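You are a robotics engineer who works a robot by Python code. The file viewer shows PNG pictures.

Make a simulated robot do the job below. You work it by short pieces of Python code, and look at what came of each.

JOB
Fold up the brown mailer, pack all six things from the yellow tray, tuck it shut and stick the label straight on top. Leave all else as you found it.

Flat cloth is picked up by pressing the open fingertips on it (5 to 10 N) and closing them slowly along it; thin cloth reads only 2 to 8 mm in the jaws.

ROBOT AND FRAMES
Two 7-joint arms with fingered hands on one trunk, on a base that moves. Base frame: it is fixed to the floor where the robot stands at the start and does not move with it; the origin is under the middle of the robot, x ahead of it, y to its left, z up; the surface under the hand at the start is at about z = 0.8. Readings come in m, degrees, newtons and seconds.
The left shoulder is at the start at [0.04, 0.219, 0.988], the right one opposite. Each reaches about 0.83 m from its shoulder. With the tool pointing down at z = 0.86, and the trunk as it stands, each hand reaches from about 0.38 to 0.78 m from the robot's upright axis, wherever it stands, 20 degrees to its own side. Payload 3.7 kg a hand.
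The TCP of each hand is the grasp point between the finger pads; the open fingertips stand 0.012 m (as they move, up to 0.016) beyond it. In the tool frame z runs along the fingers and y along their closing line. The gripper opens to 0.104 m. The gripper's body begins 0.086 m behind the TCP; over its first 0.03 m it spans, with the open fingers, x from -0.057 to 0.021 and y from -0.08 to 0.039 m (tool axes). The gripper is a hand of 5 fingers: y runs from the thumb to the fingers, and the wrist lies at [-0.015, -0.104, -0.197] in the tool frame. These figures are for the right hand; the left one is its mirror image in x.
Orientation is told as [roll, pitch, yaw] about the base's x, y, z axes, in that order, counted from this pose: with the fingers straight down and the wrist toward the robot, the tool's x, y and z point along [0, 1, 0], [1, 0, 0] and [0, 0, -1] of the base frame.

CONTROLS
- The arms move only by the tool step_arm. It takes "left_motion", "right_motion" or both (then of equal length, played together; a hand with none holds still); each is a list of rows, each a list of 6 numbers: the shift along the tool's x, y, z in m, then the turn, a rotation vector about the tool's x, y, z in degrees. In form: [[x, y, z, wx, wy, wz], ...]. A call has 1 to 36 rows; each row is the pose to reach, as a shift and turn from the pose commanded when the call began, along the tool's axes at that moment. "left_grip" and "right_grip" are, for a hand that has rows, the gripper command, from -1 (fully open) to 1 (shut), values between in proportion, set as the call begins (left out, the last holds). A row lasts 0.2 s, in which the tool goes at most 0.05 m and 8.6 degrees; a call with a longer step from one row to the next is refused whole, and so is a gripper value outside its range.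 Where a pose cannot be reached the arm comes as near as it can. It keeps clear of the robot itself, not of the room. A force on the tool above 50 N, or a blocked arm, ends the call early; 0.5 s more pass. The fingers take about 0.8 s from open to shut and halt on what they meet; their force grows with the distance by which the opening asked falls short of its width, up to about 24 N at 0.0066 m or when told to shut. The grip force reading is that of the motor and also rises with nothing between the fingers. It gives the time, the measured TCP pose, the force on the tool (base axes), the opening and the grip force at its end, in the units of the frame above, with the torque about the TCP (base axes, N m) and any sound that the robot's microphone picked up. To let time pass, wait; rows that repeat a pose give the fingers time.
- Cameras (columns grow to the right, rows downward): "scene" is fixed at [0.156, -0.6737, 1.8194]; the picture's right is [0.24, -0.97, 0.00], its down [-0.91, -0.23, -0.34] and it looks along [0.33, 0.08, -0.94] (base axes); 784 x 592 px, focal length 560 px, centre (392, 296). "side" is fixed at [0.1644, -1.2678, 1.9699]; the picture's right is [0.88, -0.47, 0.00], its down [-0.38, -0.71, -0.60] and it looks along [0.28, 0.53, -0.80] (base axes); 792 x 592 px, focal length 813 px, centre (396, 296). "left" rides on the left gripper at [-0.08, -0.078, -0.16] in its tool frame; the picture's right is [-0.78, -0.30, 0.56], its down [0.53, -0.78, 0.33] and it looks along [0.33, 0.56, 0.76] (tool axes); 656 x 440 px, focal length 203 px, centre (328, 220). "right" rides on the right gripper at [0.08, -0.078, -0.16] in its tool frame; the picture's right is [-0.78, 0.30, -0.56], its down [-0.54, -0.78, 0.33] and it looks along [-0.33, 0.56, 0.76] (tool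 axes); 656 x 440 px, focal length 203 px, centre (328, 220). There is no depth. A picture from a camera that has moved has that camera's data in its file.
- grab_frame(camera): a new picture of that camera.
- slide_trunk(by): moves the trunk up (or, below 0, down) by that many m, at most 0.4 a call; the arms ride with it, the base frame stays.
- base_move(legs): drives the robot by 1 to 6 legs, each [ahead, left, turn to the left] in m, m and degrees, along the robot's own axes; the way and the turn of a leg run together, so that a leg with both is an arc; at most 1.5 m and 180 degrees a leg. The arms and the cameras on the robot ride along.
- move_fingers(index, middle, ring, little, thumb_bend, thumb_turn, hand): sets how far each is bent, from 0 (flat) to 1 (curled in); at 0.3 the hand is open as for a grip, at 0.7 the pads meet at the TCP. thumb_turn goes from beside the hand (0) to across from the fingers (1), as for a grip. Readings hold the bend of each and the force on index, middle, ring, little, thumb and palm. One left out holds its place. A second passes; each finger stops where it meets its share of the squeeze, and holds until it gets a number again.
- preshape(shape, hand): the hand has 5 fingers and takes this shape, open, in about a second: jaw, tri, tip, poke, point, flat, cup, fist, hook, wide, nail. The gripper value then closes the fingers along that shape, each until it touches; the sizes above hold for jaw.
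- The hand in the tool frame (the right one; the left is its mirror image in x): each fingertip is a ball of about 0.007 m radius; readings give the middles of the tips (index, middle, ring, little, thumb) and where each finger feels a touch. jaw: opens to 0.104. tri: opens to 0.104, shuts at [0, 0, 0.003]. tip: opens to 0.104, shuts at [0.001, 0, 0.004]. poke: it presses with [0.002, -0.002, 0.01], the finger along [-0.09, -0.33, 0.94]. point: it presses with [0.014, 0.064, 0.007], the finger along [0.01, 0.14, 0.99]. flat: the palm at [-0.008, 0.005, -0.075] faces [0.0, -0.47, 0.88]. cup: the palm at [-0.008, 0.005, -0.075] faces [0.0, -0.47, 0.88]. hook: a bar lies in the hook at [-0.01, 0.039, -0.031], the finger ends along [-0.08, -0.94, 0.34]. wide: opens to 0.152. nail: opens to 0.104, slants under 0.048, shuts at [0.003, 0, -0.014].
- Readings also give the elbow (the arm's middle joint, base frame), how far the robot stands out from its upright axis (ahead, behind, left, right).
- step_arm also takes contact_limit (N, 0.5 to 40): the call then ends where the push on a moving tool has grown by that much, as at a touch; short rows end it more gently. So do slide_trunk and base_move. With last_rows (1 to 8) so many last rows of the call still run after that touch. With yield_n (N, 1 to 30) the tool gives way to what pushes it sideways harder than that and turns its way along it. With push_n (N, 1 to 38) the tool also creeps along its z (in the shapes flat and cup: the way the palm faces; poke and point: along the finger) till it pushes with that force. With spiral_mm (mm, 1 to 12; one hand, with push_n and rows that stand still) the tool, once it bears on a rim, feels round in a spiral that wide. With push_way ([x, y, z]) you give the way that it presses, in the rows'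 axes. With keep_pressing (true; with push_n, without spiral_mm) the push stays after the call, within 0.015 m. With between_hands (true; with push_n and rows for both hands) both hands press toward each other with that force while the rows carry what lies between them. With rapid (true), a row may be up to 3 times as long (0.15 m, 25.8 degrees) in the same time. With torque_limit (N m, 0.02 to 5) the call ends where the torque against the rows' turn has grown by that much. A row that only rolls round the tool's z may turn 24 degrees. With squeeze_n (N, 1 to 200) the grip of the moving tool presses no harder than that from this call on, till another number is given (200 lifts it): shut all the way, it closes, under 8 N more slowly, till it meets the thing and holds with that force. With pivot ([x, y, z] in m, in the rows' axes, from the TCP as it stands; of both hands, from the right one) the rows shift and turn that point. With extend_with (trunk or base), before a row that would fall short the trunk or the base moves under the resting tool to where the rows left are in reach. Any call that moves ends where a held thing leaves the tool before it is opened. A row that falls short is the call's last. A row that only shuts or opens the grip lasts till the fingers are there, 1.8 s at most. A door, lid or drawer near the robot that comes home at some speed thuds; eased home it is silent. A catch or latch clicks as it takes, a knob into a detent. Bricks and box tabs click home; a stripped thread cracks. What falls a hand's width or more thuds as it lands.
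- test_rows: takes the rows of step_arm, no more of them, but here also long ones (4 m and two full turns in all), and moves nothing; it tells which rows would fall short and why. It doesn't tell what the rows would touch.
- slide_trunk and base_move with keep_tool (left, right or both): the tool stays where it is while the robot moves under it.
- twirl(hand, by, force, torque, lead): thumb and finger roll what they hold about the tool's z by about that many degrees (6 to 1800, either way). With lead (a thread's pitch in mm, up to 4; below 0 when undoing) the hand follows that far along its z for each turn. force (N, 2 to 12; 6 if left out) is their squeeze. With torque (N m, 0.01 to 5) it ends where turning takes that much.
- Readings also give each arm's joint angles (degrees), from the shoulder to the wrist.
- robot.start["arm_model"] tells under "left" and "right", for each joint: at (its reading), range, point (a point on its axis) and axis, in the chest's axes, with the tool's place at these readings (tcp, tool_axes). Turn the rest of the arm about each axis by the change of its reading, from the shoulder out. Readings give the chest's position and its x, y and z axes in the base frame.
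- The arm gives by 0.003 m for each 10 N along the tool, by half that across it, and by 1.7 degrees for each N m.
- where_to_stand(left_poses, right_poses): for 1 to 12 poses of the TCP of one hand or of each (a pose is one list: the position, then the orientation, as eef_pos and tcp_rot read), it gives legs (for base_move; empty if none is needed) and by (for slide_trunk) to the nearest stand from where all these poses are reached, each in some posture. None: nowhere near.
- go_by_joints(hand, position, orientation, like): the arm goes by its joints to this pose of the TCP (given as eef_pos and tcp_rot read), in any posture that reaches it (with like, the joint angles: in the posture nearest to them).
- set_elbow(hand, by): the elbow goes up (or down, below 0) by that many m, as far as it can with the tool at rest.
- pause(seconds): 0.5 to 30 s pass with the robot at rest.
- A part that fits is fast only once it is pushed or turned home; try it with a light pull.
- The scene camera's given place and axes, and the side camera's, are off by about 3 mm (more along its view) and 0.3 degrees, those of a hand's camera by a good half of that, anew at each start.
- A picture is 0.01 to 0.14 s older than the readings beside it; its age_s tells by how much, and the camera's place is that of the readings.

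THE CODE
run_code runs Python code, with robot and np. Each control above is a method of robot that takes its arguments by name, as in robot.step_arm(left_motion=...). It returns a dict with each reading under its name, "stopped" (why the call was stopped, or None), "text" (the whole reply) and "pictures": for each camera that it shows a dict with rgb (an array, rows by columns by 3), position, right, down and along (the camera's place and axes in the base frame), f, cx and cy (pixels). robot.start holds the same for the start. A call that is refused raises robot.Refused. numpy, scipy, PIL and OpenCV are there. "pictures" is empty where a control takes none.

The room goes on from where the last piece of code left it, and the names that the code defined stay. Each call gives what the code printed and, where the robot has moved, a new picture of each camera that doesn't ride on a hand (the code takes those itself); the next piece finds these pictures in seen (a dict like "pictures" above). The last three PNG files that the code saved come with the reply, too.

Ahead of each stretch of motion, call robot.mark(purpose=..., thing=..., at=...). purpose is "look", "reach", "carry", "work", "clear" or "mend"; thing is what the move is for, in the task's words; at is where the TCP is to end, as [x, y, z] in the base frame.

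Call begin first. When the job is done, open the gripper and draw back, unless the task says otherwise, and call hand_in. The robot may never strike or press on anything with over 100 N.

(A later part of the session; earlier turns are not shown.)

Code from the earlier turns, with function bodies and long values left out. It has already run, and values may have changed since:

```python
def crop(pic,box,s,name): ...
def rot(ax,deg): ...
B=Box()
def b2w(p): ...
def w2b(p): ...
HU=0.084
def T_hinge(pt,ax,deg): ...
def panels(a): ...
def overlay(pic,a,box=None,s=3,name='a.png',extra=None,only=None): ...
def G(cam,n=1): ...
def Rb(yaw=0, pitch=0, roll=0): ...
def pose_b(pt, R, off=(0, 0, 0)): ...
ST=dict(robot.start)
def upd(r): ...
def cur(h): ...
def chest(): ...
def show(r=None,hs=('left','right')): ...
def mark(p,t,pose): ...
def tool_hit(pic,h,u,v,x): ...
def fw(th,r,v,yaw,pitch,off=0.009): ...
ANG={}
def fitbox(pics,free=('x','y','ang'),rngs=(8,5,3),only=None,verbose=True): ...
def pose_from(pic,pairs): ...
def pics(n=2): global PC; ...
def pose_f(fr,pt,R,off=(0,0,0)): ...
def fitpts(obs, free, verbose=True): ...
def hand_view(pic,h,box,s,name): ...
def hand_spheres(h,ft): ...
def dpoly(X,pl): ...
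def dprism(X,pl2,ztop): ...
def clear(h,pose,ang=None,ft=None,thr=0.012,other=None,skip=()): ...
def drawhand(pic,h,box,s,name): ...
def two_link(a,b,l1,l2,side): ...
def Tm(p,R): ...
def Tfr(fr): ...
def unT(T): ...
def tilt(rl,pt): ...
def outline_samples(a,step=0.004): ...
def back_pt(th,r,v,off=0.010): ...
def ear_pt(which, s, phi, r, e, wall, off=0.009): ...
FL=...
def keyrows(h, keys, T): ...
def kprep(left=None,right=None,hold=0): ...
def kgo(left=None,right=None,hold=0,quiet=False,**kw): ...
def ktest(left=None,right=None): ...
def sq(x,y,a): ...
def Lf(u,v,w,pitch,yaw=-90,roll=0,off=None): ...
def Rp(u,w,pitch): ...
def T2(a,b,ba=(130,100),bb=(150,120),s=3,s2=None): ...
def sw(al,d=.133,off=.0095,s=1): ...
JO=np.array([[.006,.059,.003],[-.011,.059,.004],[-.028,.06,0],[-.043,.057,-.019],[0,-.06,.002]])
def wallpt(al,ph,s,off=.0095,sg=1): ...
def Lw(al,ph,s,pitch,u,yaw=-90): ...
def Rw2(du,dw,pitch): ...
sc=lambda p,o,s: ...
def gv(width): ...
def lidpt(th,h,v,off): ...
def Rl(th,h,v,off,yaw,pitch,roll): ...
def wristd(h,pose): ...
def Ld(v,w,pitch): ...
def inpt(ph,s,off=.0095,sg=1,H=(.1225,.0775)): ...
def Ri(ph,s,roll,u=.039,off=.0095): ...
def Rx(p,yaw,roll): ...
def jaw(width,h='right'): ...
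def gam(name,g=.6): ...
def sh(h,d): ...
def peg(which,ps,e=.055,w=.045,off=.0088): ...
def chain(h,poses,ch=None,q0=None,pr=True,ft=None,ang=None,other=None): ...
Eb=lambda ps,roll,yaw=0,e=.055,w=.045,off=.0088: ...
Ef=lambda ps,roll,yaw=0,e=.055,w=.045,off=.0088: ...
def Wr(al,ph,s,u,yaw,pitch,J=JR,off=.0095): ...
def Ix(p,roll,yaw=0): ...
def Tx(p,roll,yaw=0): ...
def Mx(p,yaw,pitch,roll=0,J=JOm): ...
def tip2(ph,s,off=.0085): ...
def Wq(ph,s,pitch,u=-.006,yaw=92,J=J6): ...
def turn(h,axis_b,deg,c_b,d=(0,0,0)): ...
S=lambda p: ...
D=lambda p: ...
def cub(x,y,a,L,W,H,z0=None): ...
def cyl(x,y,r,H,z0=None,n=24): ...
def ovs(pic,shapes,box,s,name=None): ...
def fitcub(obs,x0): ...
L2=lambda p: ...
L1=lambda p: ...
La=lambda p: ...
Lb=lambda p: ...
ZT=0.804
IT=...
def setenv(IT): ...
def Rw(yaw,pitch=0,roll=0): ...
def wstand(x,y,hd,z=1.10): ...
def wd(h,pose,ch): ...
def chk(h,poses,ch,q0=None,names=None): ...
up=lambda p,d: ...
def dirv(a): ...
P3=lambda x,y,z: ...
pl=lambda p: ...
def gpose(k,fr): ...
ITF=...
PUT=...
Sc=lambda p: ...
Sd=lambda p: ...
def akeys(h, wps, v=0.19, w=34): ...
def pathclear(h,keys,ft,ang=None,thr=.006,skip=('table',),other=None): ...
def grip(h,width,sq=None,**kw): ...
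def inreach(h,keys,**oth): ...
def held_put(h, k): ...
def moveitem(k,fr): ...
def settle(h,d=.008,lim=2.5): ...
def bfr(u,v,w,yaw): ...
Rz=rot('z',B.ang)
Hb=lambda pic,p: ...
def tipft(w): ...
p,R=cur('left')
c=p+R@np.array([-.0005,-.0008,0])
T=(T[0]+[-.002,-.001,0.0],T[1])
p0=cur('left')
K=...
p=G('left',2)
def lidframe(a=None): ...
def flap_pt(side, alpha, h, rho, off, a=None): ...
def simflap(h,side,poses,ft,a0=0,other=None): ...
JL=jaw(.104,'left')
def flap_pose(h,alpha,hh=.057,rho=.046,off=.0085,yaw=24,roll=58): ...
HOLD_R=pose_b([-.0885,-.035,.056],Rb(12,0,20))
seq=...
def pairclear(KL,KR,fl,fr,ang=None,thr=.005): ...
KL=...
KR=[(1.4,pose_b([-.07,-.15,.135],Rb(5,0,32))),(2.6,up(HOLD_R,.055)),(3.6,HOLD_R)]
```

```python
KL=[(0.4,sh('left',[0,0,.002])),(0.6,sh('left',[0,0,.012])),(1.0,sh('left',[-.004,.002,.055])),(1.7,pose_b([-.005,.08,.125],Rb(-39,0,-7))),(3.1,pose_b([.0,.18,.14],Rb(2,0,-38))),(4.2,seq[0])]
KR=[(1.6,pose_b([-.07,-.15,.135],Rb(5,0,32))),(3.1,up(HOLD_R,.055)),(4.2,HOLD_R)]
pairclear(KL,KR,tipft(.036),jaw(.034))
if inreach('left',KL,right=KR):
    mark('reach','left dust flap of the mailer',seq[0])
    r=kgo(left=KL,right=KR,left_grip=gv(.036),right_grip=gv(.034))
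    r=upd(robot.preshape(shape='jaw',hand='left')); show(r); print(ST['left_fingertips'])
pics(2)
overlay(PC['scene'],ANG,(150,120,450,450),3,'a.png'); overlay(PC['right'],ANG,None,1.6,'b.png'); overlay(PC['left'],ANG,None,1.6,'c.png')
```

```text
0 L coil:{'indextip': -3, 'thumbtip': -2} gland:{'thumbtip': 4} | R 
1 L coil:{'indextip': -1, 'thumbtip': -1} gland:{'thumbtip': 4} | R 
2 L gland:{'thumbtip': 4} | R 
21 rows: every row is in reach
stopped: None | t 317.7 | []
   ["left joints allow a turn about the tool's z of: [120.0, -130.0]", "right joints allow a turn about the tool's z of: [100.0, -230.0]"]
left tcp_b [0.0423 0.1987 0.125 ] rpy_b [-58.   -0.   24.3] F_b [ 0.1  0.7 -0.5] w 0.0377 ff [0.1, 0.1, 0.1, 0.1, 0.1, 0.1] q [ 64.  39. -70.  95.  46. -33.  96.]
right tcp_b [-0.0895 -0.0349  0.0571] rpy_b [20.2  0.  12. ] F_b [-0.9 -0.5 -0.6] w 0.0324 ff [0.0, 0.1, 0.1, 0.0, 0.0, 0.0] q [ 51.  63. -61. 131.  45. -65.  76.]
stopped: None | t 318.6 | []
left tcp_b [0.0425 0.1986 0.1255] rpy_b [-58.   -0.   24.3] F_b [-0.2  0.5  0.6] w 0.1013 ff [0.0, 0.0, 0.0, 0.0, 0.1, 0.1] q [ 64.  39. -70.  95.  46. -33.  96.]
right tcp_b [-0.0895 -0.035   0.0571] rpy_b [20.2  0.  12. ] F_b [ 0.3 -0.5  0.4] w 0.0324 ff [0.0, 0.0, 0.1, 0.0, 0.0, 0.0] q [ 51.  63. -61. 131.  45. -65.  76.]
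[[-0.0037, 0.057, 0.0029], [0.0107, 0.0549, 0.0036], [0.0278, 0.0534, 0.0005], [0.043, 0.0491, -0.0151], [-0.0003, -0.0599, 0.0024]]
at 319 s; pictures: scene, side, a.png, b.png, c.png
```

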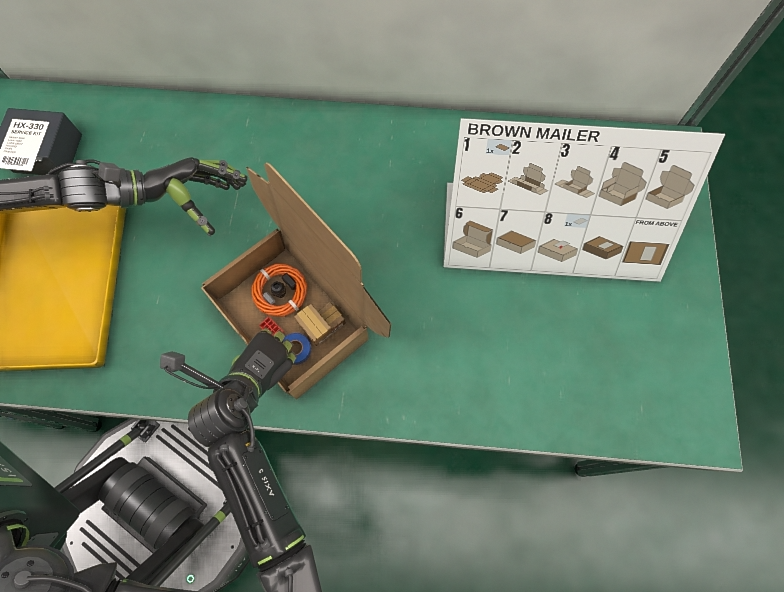

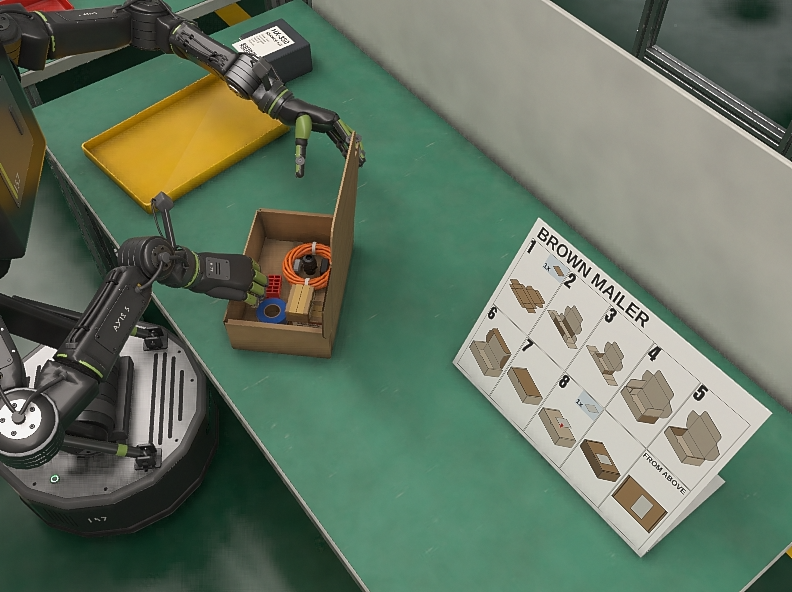

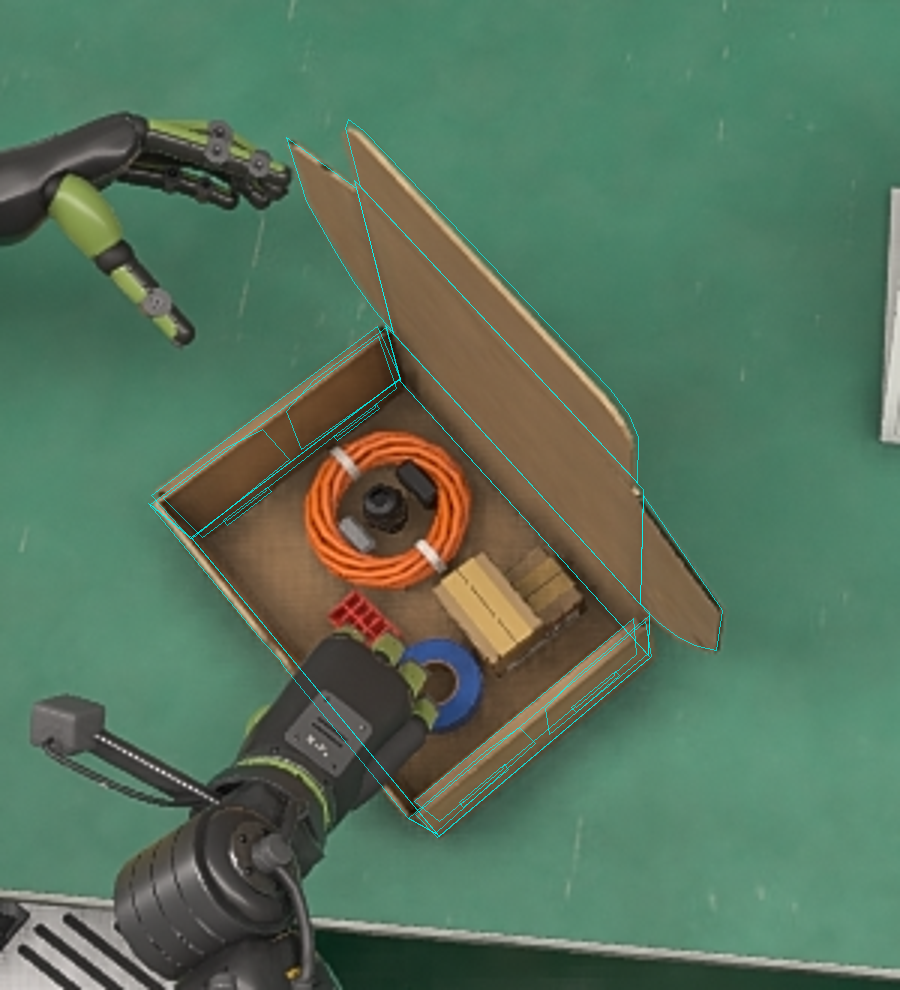

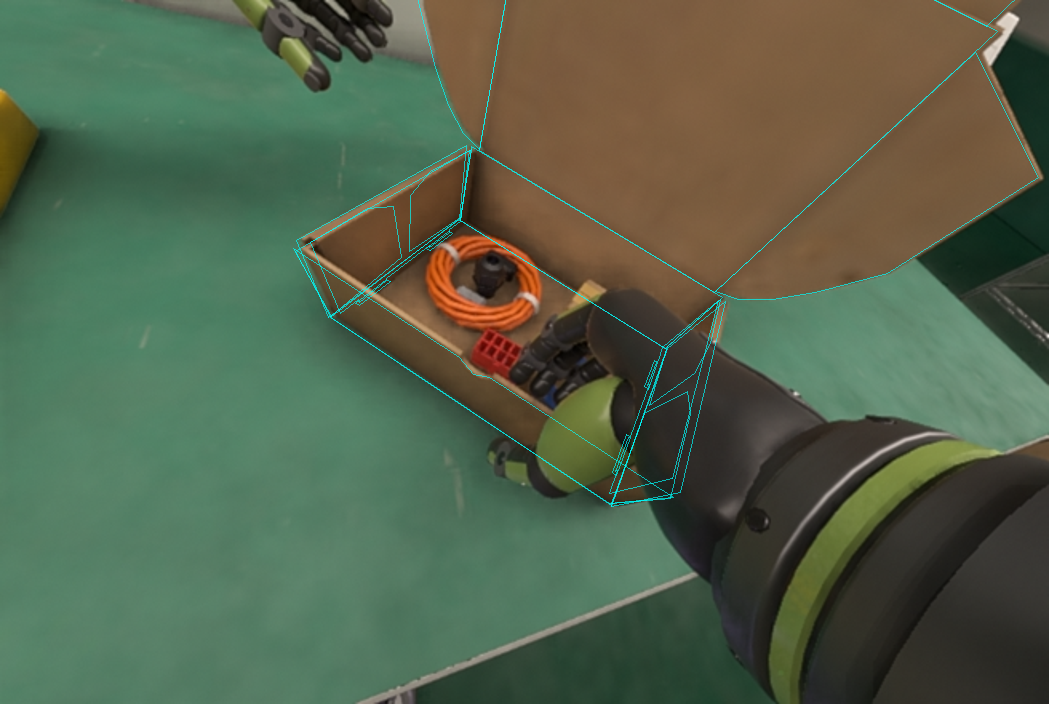

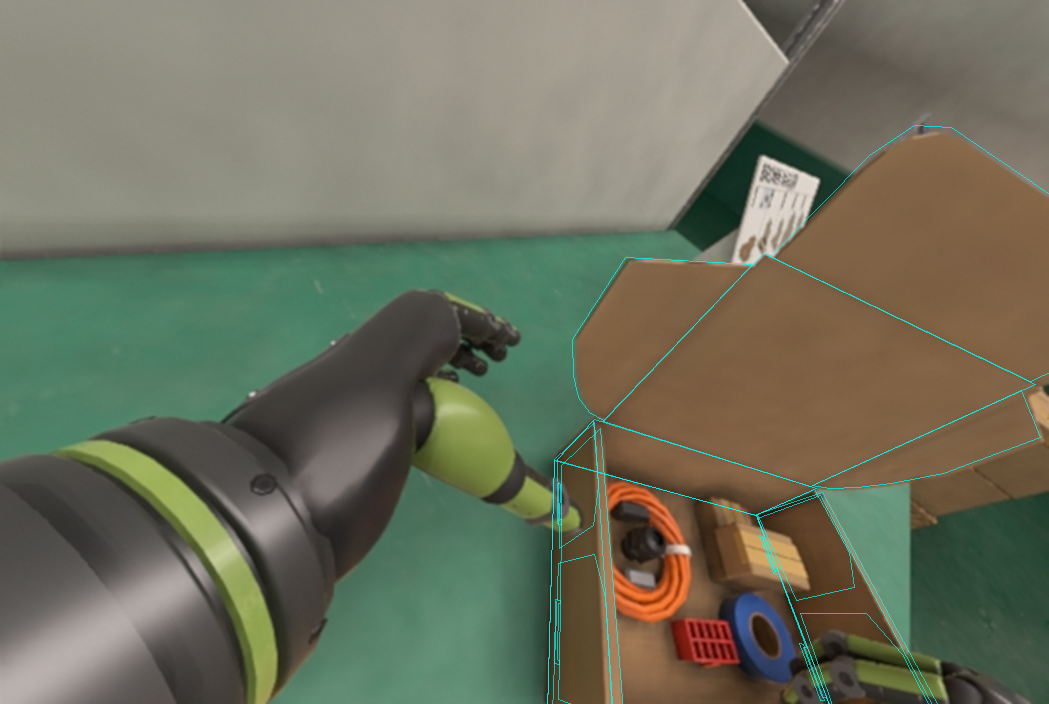

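```python
PK6=dict(PC)
mark('work','left dust flap of the mailer',seq[2])
r=kgo(left=[(0.6,seq[1]),(1.2,seq[2])],right=[(1.2,cur('right'))],left_grip=-1,right_grip=1,squeeze_n=200); print(ST['left_fingertips'],ST['right_fingertips'])
r=kgo(right=[(0.6,sh('right',[0,0,-.009]))],quiet=True); show(r)
```

```text
stopped: None | t 320.3 | []
   ["left joints allow a turn about the tool's z of: [110.0, -120.0]", "right joints allow a turn about the tool's z of: [100.0, -230.0]"]
left tcp_b [0.0578 0.1534 0.1265] rpy_b [-57.9   0.1  23.7] F_b [-0.5  0.2  0. ] w 0.101 ff [0.1, 0.1, 0.1, 0.0, 0.1, 0.1] q [ 64.  31. -69.  92.  41. -36.  99.]
right tcp_b [-0.0889 -0.0351  0.0568] rpy_b [20.2  0.  12. ] F_b [ 1.9  0.4 -0.2] w 0.0014 ff [6.5, 3.9, 1.6, 0.0, 10.3, 0.1] q [ 51.  63. -61. 131.  45. -64.  76.]
[[-0.0065, 0.0575, 0.0029], [0.0112, 0.0592, 0.0041], [0.0269, 0.0592, -0.0003], [0.0435, 0.057, -0.0189], [-0.0002, -0.0607, 0.0025]] [[0.007, 0.0092, 0.0039], [-0.0114, 0.0064, 0.0036], [-0.0278, 0.0032, 0.0014], [-0.0424, 0.004, -0.012], [0.0012, -0.0055, 0.0019]]
stopped: None | t 321.3 | []
   ["right joints allow a turn about the tool's z of: [100.0, -40.0]"]
left tcp_b [0.0587 0.1519 0.1288] rpy_b [-58.    0.1  23.6] F_b [-0.4 -0.1  0. ] w 0.101 ff [0.0, 0.0, 0.0, 0.0, 0.0, 0.1] q [ 64.  31. -69.  92.  41. -36.  99.]
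right tcp_b [-0.0885 -0.0335  0.0533] rpy_b [20.4 -0.8 12.2] F_b [-2.1  0.8 13.2] w 0.0013 ff [11.1, 8.0, 3.1, 0.0, 22.9, 0.0] q [ 50.  63. -61. 131.  44. -63.  76.]
at 321 s; pictures: scene, side
```

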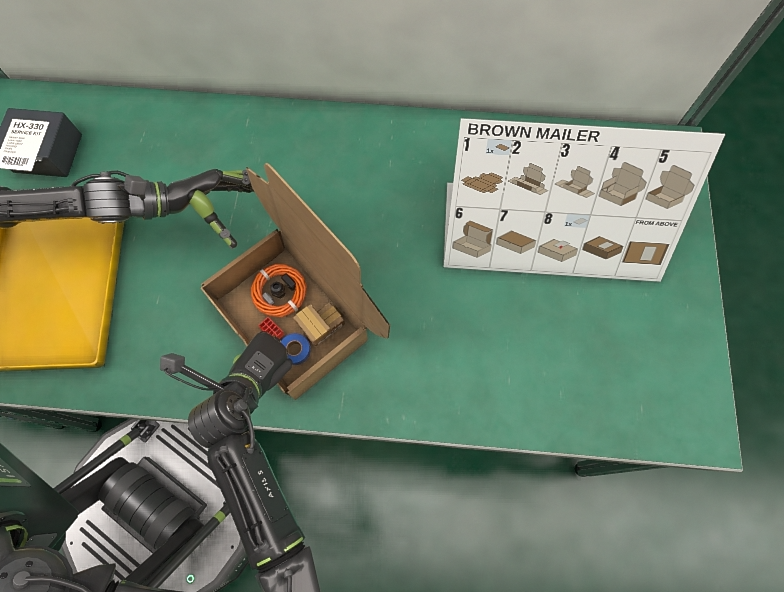

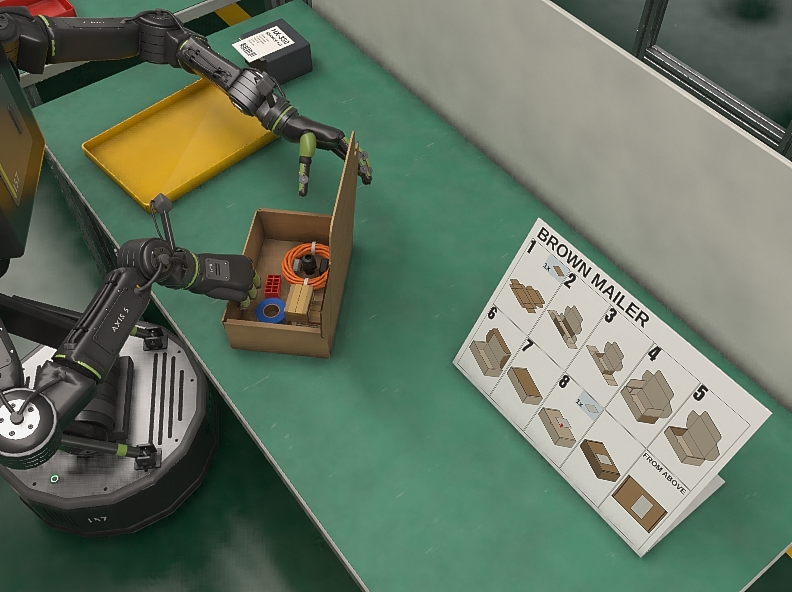

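```python
B.O[:2]+=(Rz@np.array([-.0015,0,0]))[:2]
KL=[(0.6,flap_pose('left',0))]+[(0.6+a/42+.1,flap_pose('left',a)) for a in(15,30,45,60)]+[(2.6,flap_pose('left',72))]
mark('work','left dust flap of the mailer',KL[-1][1])
r=kgo(left=KL,right=[(0.4,sh('right',[0,0,-.003]))])
pics(2); A=dict(ANG,dL=72)
overlay(PC['scene'],A,(150,120,450,450),3,'a.png'); overlay(PC['right'],A,None,1.6,'b.png'); overlay(PC['side'],A,(180,100,420,400),3.3,'c.png')
```

```text
stopped: None | t 324.3 | []
   ["left joints allow a turn about the tool's z of: [360.0, -120.0]", "right joints allow a turn about the tool's z of: [100.0, -40.0]"]
left tcp_b [-0.004   0.125   0.1314] rpy_b [-58.    0.   24.4] F_b [1.3 1.3 0. ] w 0.1008 ff [2.4, 0.1, 0.0, 0.1, 0.0, 0.0] q [ 58.  34. -66. 108.  29. -47. 110.]
right tcp_b [-0.0877 -0.0343  0.0539] rpy_b [20.4 -0.9 12.3] F_b [-1.1 -2.4 16.7] w 0.001 ff [12.0, 8.6, 3.1, 0.1, 23.2, 0.1] q [ 50.  63. -61. 131.  43. -63.  76.]
at 324 s; pictures: scene, side, a.png, b.png, c.png
```

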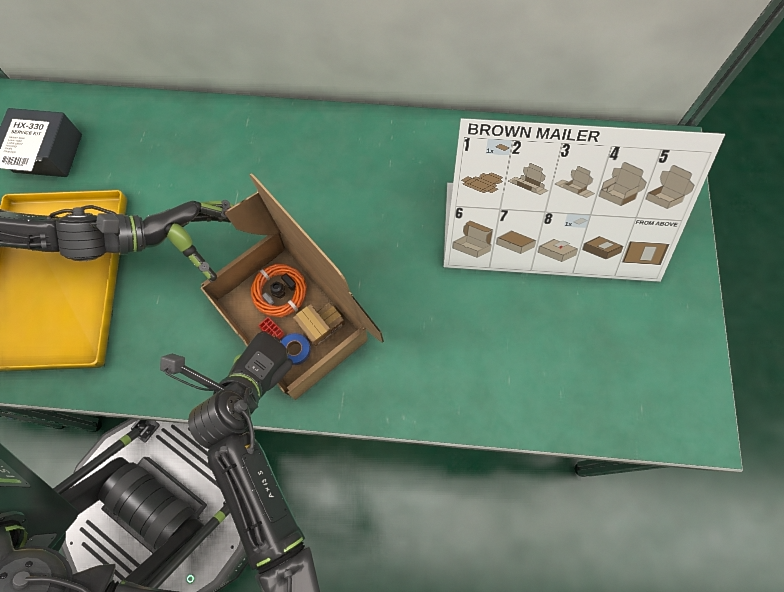

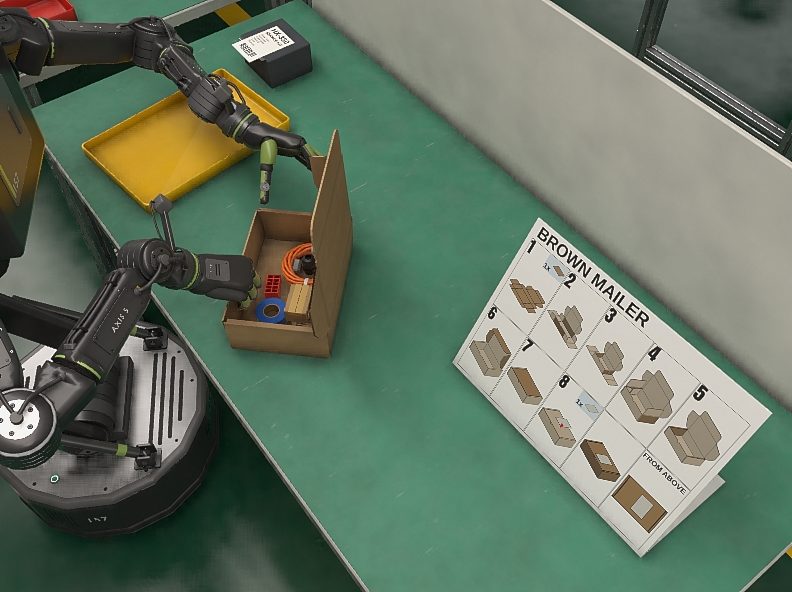

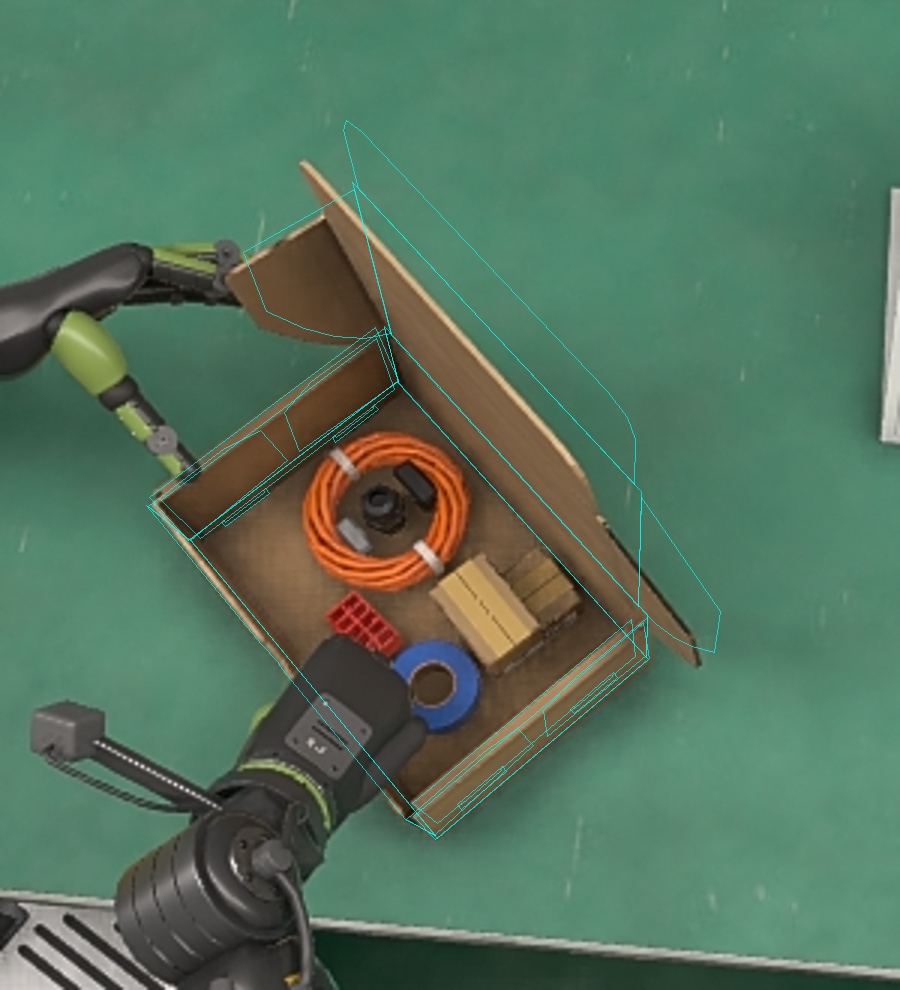

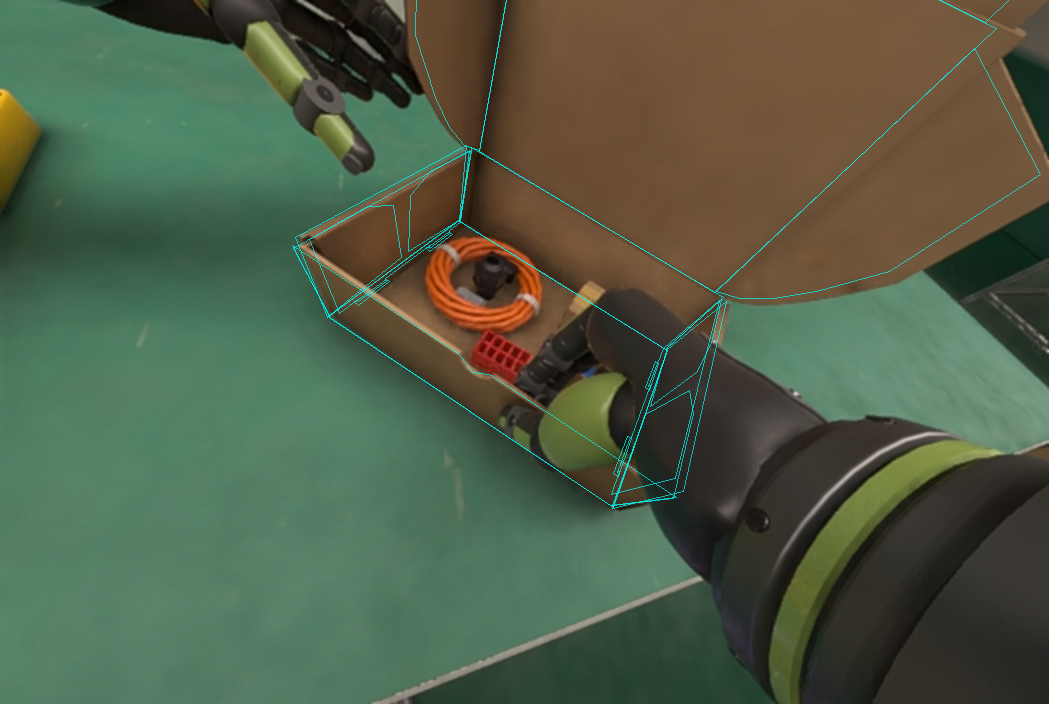

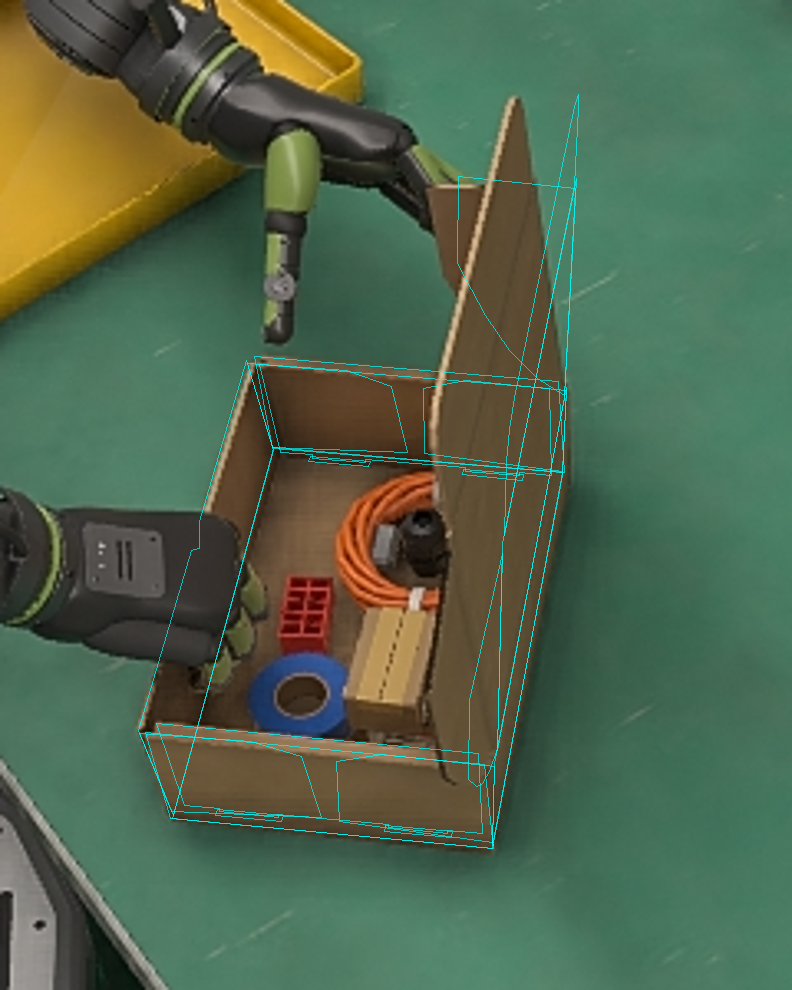

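```python
A0=dict(ANG)
fitpts([(PC['scene'],'dL',5,Sc((227,274))),(PC['side'],'dL',5,Sd((429,186))),(PC['scene'],'dL',6,Sc((325,217))),(PC['scene'],'dR',4,Sc((698,665))),(PC['scene'],'lid',1,Sc((600,519)))],['lid','dL','dR'])
print(ST['left_touch'])
def Al(l): return dict(A0,lid=l)
def fpose(h,alpha,lid,hh=.057,rho=.047,off=.0085,yaw=24,roll=58):
    s=1 if h=='left' else -1
    return pose_b(flap_pt('L' if s>0 else 'R',alpha,hh,rho,off,dict(ANG,lid=lid)),Rb(s*yaw,0,-s*roll),jaw(.104,h)[0])
KL=[(0.6,fpose('left',90,3,rho=.045)),(1.1,fpose('left',112,1)),(1.6,fpose('left',135,-2)),(2.1,fpose('left',157,-4,rho=.048)),(2.8,fpose('left',178,-6,rho=.048))]
mark('work','left dust flap of the mailer',KL[-1][1])
r=kgo(left=KL,hold=1); print(ST['left_touch'])
pics(2); A=dict(ANG,dL=175,lid=-5)
overlay(PC['scene'],A,(150,120,450,450),3,'a.png'); overlay(PC['right'],A,None,1.6,'b.png'); overlay(PC['left'],A,None,1.6,'c.png')
```

```text
{'lid': 7.7, 'dL': 70.4, 'dR': 4.8} [-2.5  0.9 -0.9 -0.7 -0.7 -1.4  0.2  0.3  2.5  0. ]
[[-0.0079, 0.0456, 0.008], None, None, None, None]
stopped: None | t 327.7 | []
   ["left joints allow a turn about the tool's z of: [150.0, -150.0]"]
left tcp_b [0.032  0.0473 0.1296] rpy_b [-58.   -0.1  23.8] F_b [-2.4 -1.  -0.4] w 0.1035 ff [2.1, 0.0, 0.0, 0.0, 0.0, 0.0] q [ 61.  19. -68.  97.  25. -49. 112.]
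[[-0.0103, 0.0647, 0.0066], None, None, None, None]
at 328 s; pictures: scene, side, a.png, b.png, c.png
```

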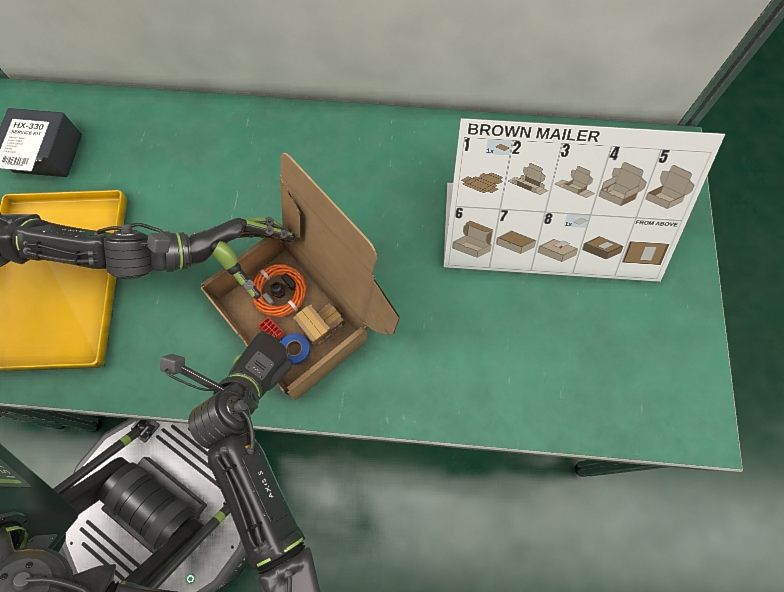

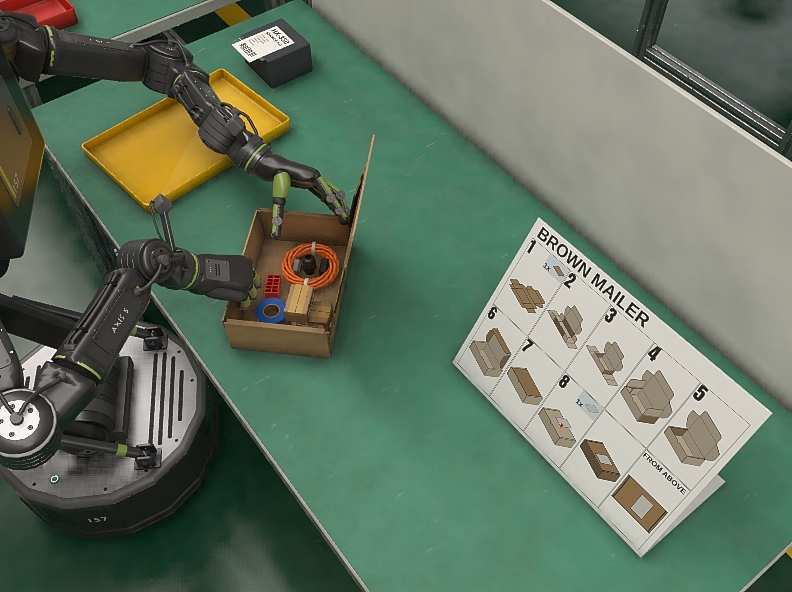

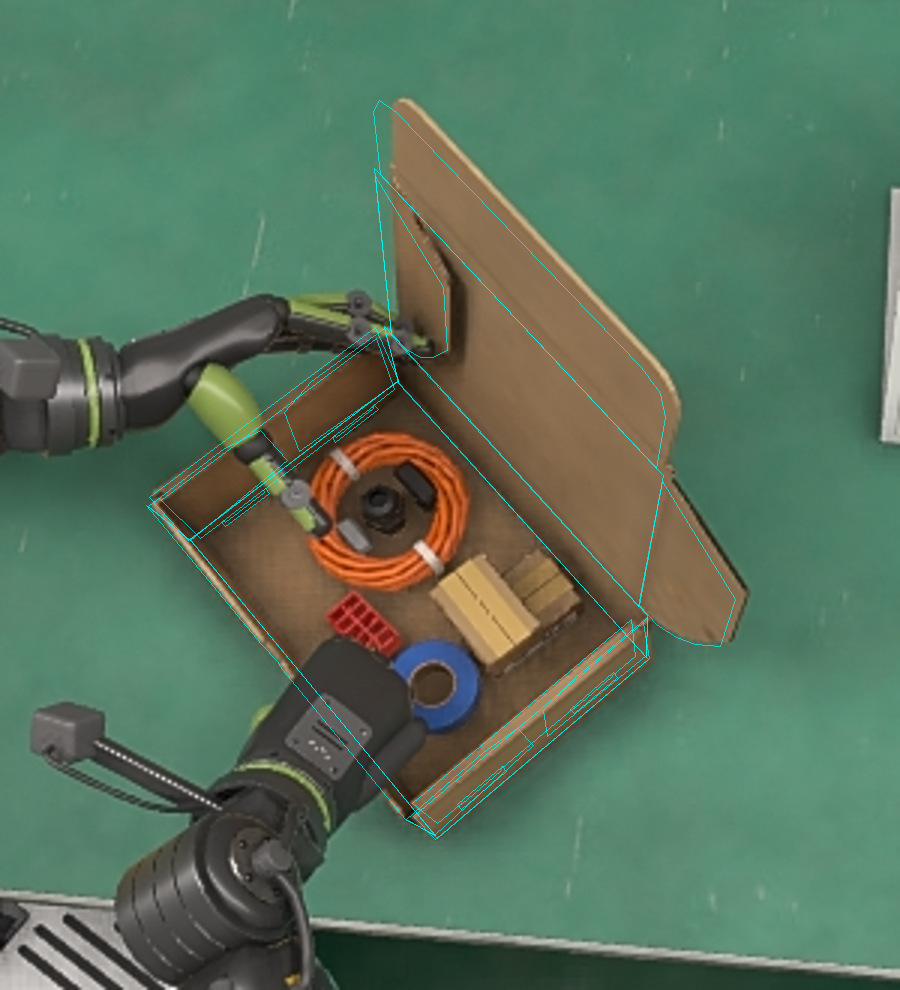

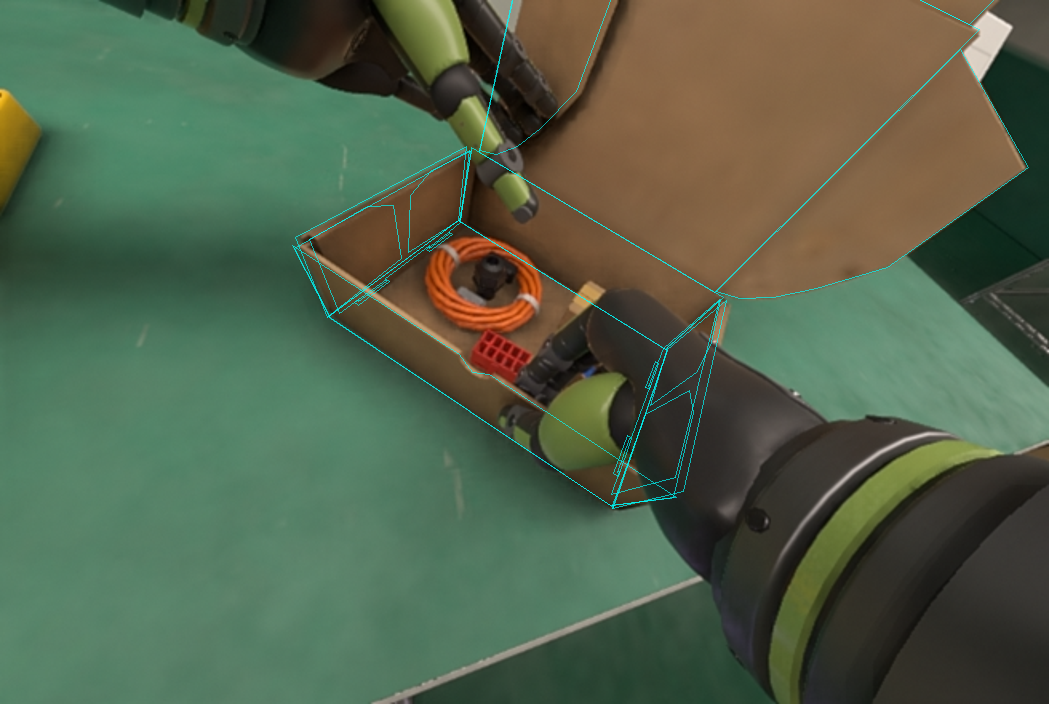

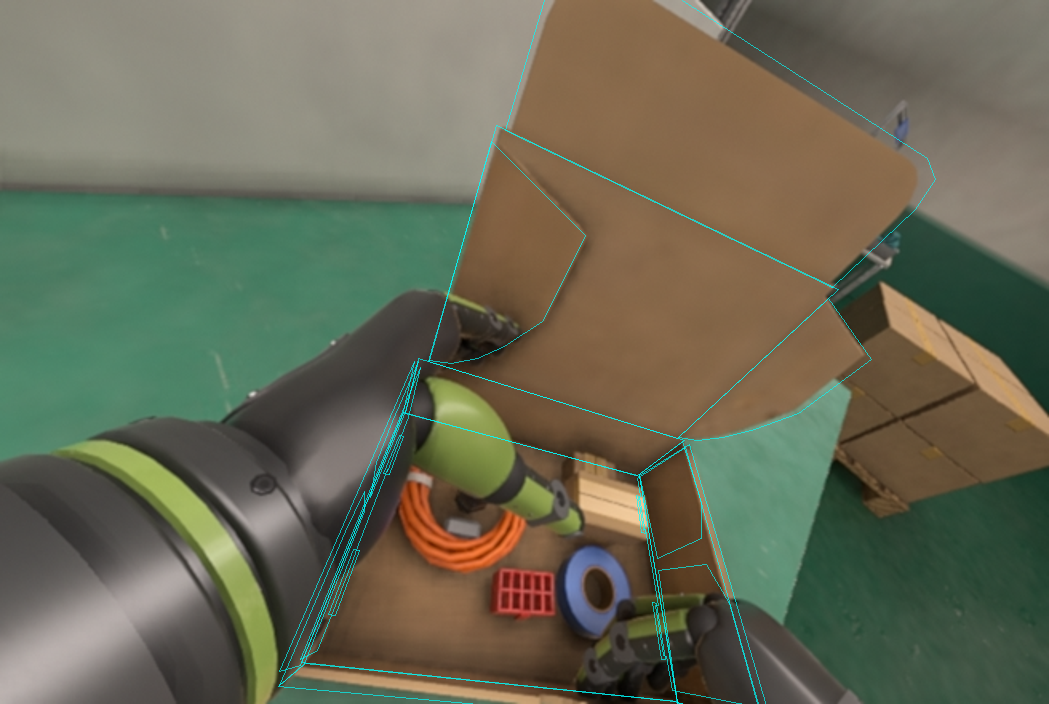

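```python
ANG.update(lid=-6,dL=168)
fitpts([(PC['scene'],'dL',5,Sc((450,280))),(PC['scene'],'dL',4,Sc((450,351))),(PC['right'],'dL',4,np.array((584,90))/1.6),(PC['left'],'dL',5,np.array((585,238))/1.6),(PC['left'],'dL',4,np.array((543,320))/1.6),(PC['scene'],'dR',5,Sc((747,595))),(PC['scene'],'lid',1,Sc((673,470))),(PC['scene'],'lid',2,Sc((393,167))),(PC['left'],'lid',2,np.array((503,128))/1.6)],['lid','dL'])
HOLD_L=pose_b([-.0895,.035,.056],Rb(-12,0,-20))
A90=dict(ANG,lid=0,dL=92)
KL=[(0.4,fpose('left',178,-11,rho=.048)),(1.0,fpose('left',150,-2,off=.011)),(1.5,fpose('left',120,0,rho=.05,off=.012)),(2.0,fpose('left',92,0,rho=.056,off=.016)),(2.5,fpose('left',84,0,hh=.062,rho=.085,off=.016,yaw=18,roll=52))]
pa=kprep(left=KL)
for i,p in enumerate(pa['left']): print(i,np.round(w2b(p[0]),3),clear('left',p,A90,JL,thr=.006,skip=('table',),other=(cur('right'),None)))
```

```text
{'lid': -7.6, 'dL': 174.3} [ 0.5  0.9  0.1 -1.1 -4.   0.8 -0.4 -3.3 -0.6 -0.4 -0.9 -0.8  0.5 -1.
 -2.4 -1.6 -3.5 -1.6]
0 [0.035 0.049 0.13 ] lid:{'indextip': -6, 'middletip': -4, 'middle': -2} dL:{'palm': -13, 'middle': -10, 'little': -8}
1 [0.039 0.052 0.129] lid:{'indextip': -8, 'middletip': -8, 'middle': -5} dL:{'palm': -12, 'middle': -11, 'little': -10}
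2 [0.032 0.053 0.13 ] lid:{'indextip': -3, 'middletip': -1, 'middle': 1} dL:{'middle': -10, 'palm': -8, 'little': -8}
3 [0.019 0.058 0.131] dL:{'ring': -9, 'littletip': -8, 'index': -8}
4 [0.007 0.064 0.132] dL:{'index': -10, 'middle': -9, 'ring': -6}
5 [-0.001  0.072  0.132] dL:{'ring': -5, 'index': -5, 'middle': -4}
6 [-0.008  0.08   0.132] dL:{'middle': -7, 'index': -6, 'ringtip': 0}
7 [-0.013  0.09   0.132] dL:{'index': -7, 'middletip': -5, 'indextip': -1}
8 [-0.015  0.102  0.133] dL:{'indextip': -4, 'middletip': 4, 'index': 5}
9 [-0.018  0.113  0.133] 
10 [-0.03   0.123  0.136] 
11 [-0.044  0.129  0.14 ]
at 328 s; pictures: none, as the robot has not moved
```

```python
KL=[(0.6,fpose('left',150,-2,off=.011)),(1.1,fpose('left',120,0,rho=.05,off=.012)),(1.6,fpose('left',92,0,rho=.056,off=.016)),(2.0,fpose('left',86,0,hh=.06,rho=.078,off=.017,yaw=20,roll=54))]
mark('clear','left dust flap of the mailer',KL[-1][1])
r=kgo(left=KL,right=[(1.2,cur('right')),(2.0,sh('right',[0,0,.007]))])
pics(2); ANG.update(lid=0,dL=92)
overlay(PC['scene'],ANG,(150,120,450,450),3,'a.png'); overlay(PC['right'],ANG,None,1.6,'b.png'); overlay(PC['side'],ANG,(180,100,420,400),3.3,'c.png')
```

```text
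stopped: None | t 330.3 | []
   ["left joints allow a turn about the tool's z of: [360.0, -120.0]", "right joints allow a turn about the tool's z of: [100.0, -230.0]"]
left tcp_b [-0.0362  0.1285  0.1369] rpy_b [-54.    0.2  19.7] F_b [ 0.5 -0.2  0.6] w 0.1036 ff [0.0, 0.0, 0.1, 0.0, 0.0, 0.0] q [ 62.  39. -69. 114.  36. -48. 106.]
right tcp_b [-0.0875 -0.0337  0.0537] rpy_b [20.3 -0.4 12.1] F_b [1.2 0.5 5.9] w 0.0009 ff [11.7, 8.2, 3.1, 0.1, 21.5, 0.1] q [ 50.  63. -61. 131.  44. -64.  76.]
at 330 s; pictures: scene, side, a.png, b.png, c.png
```

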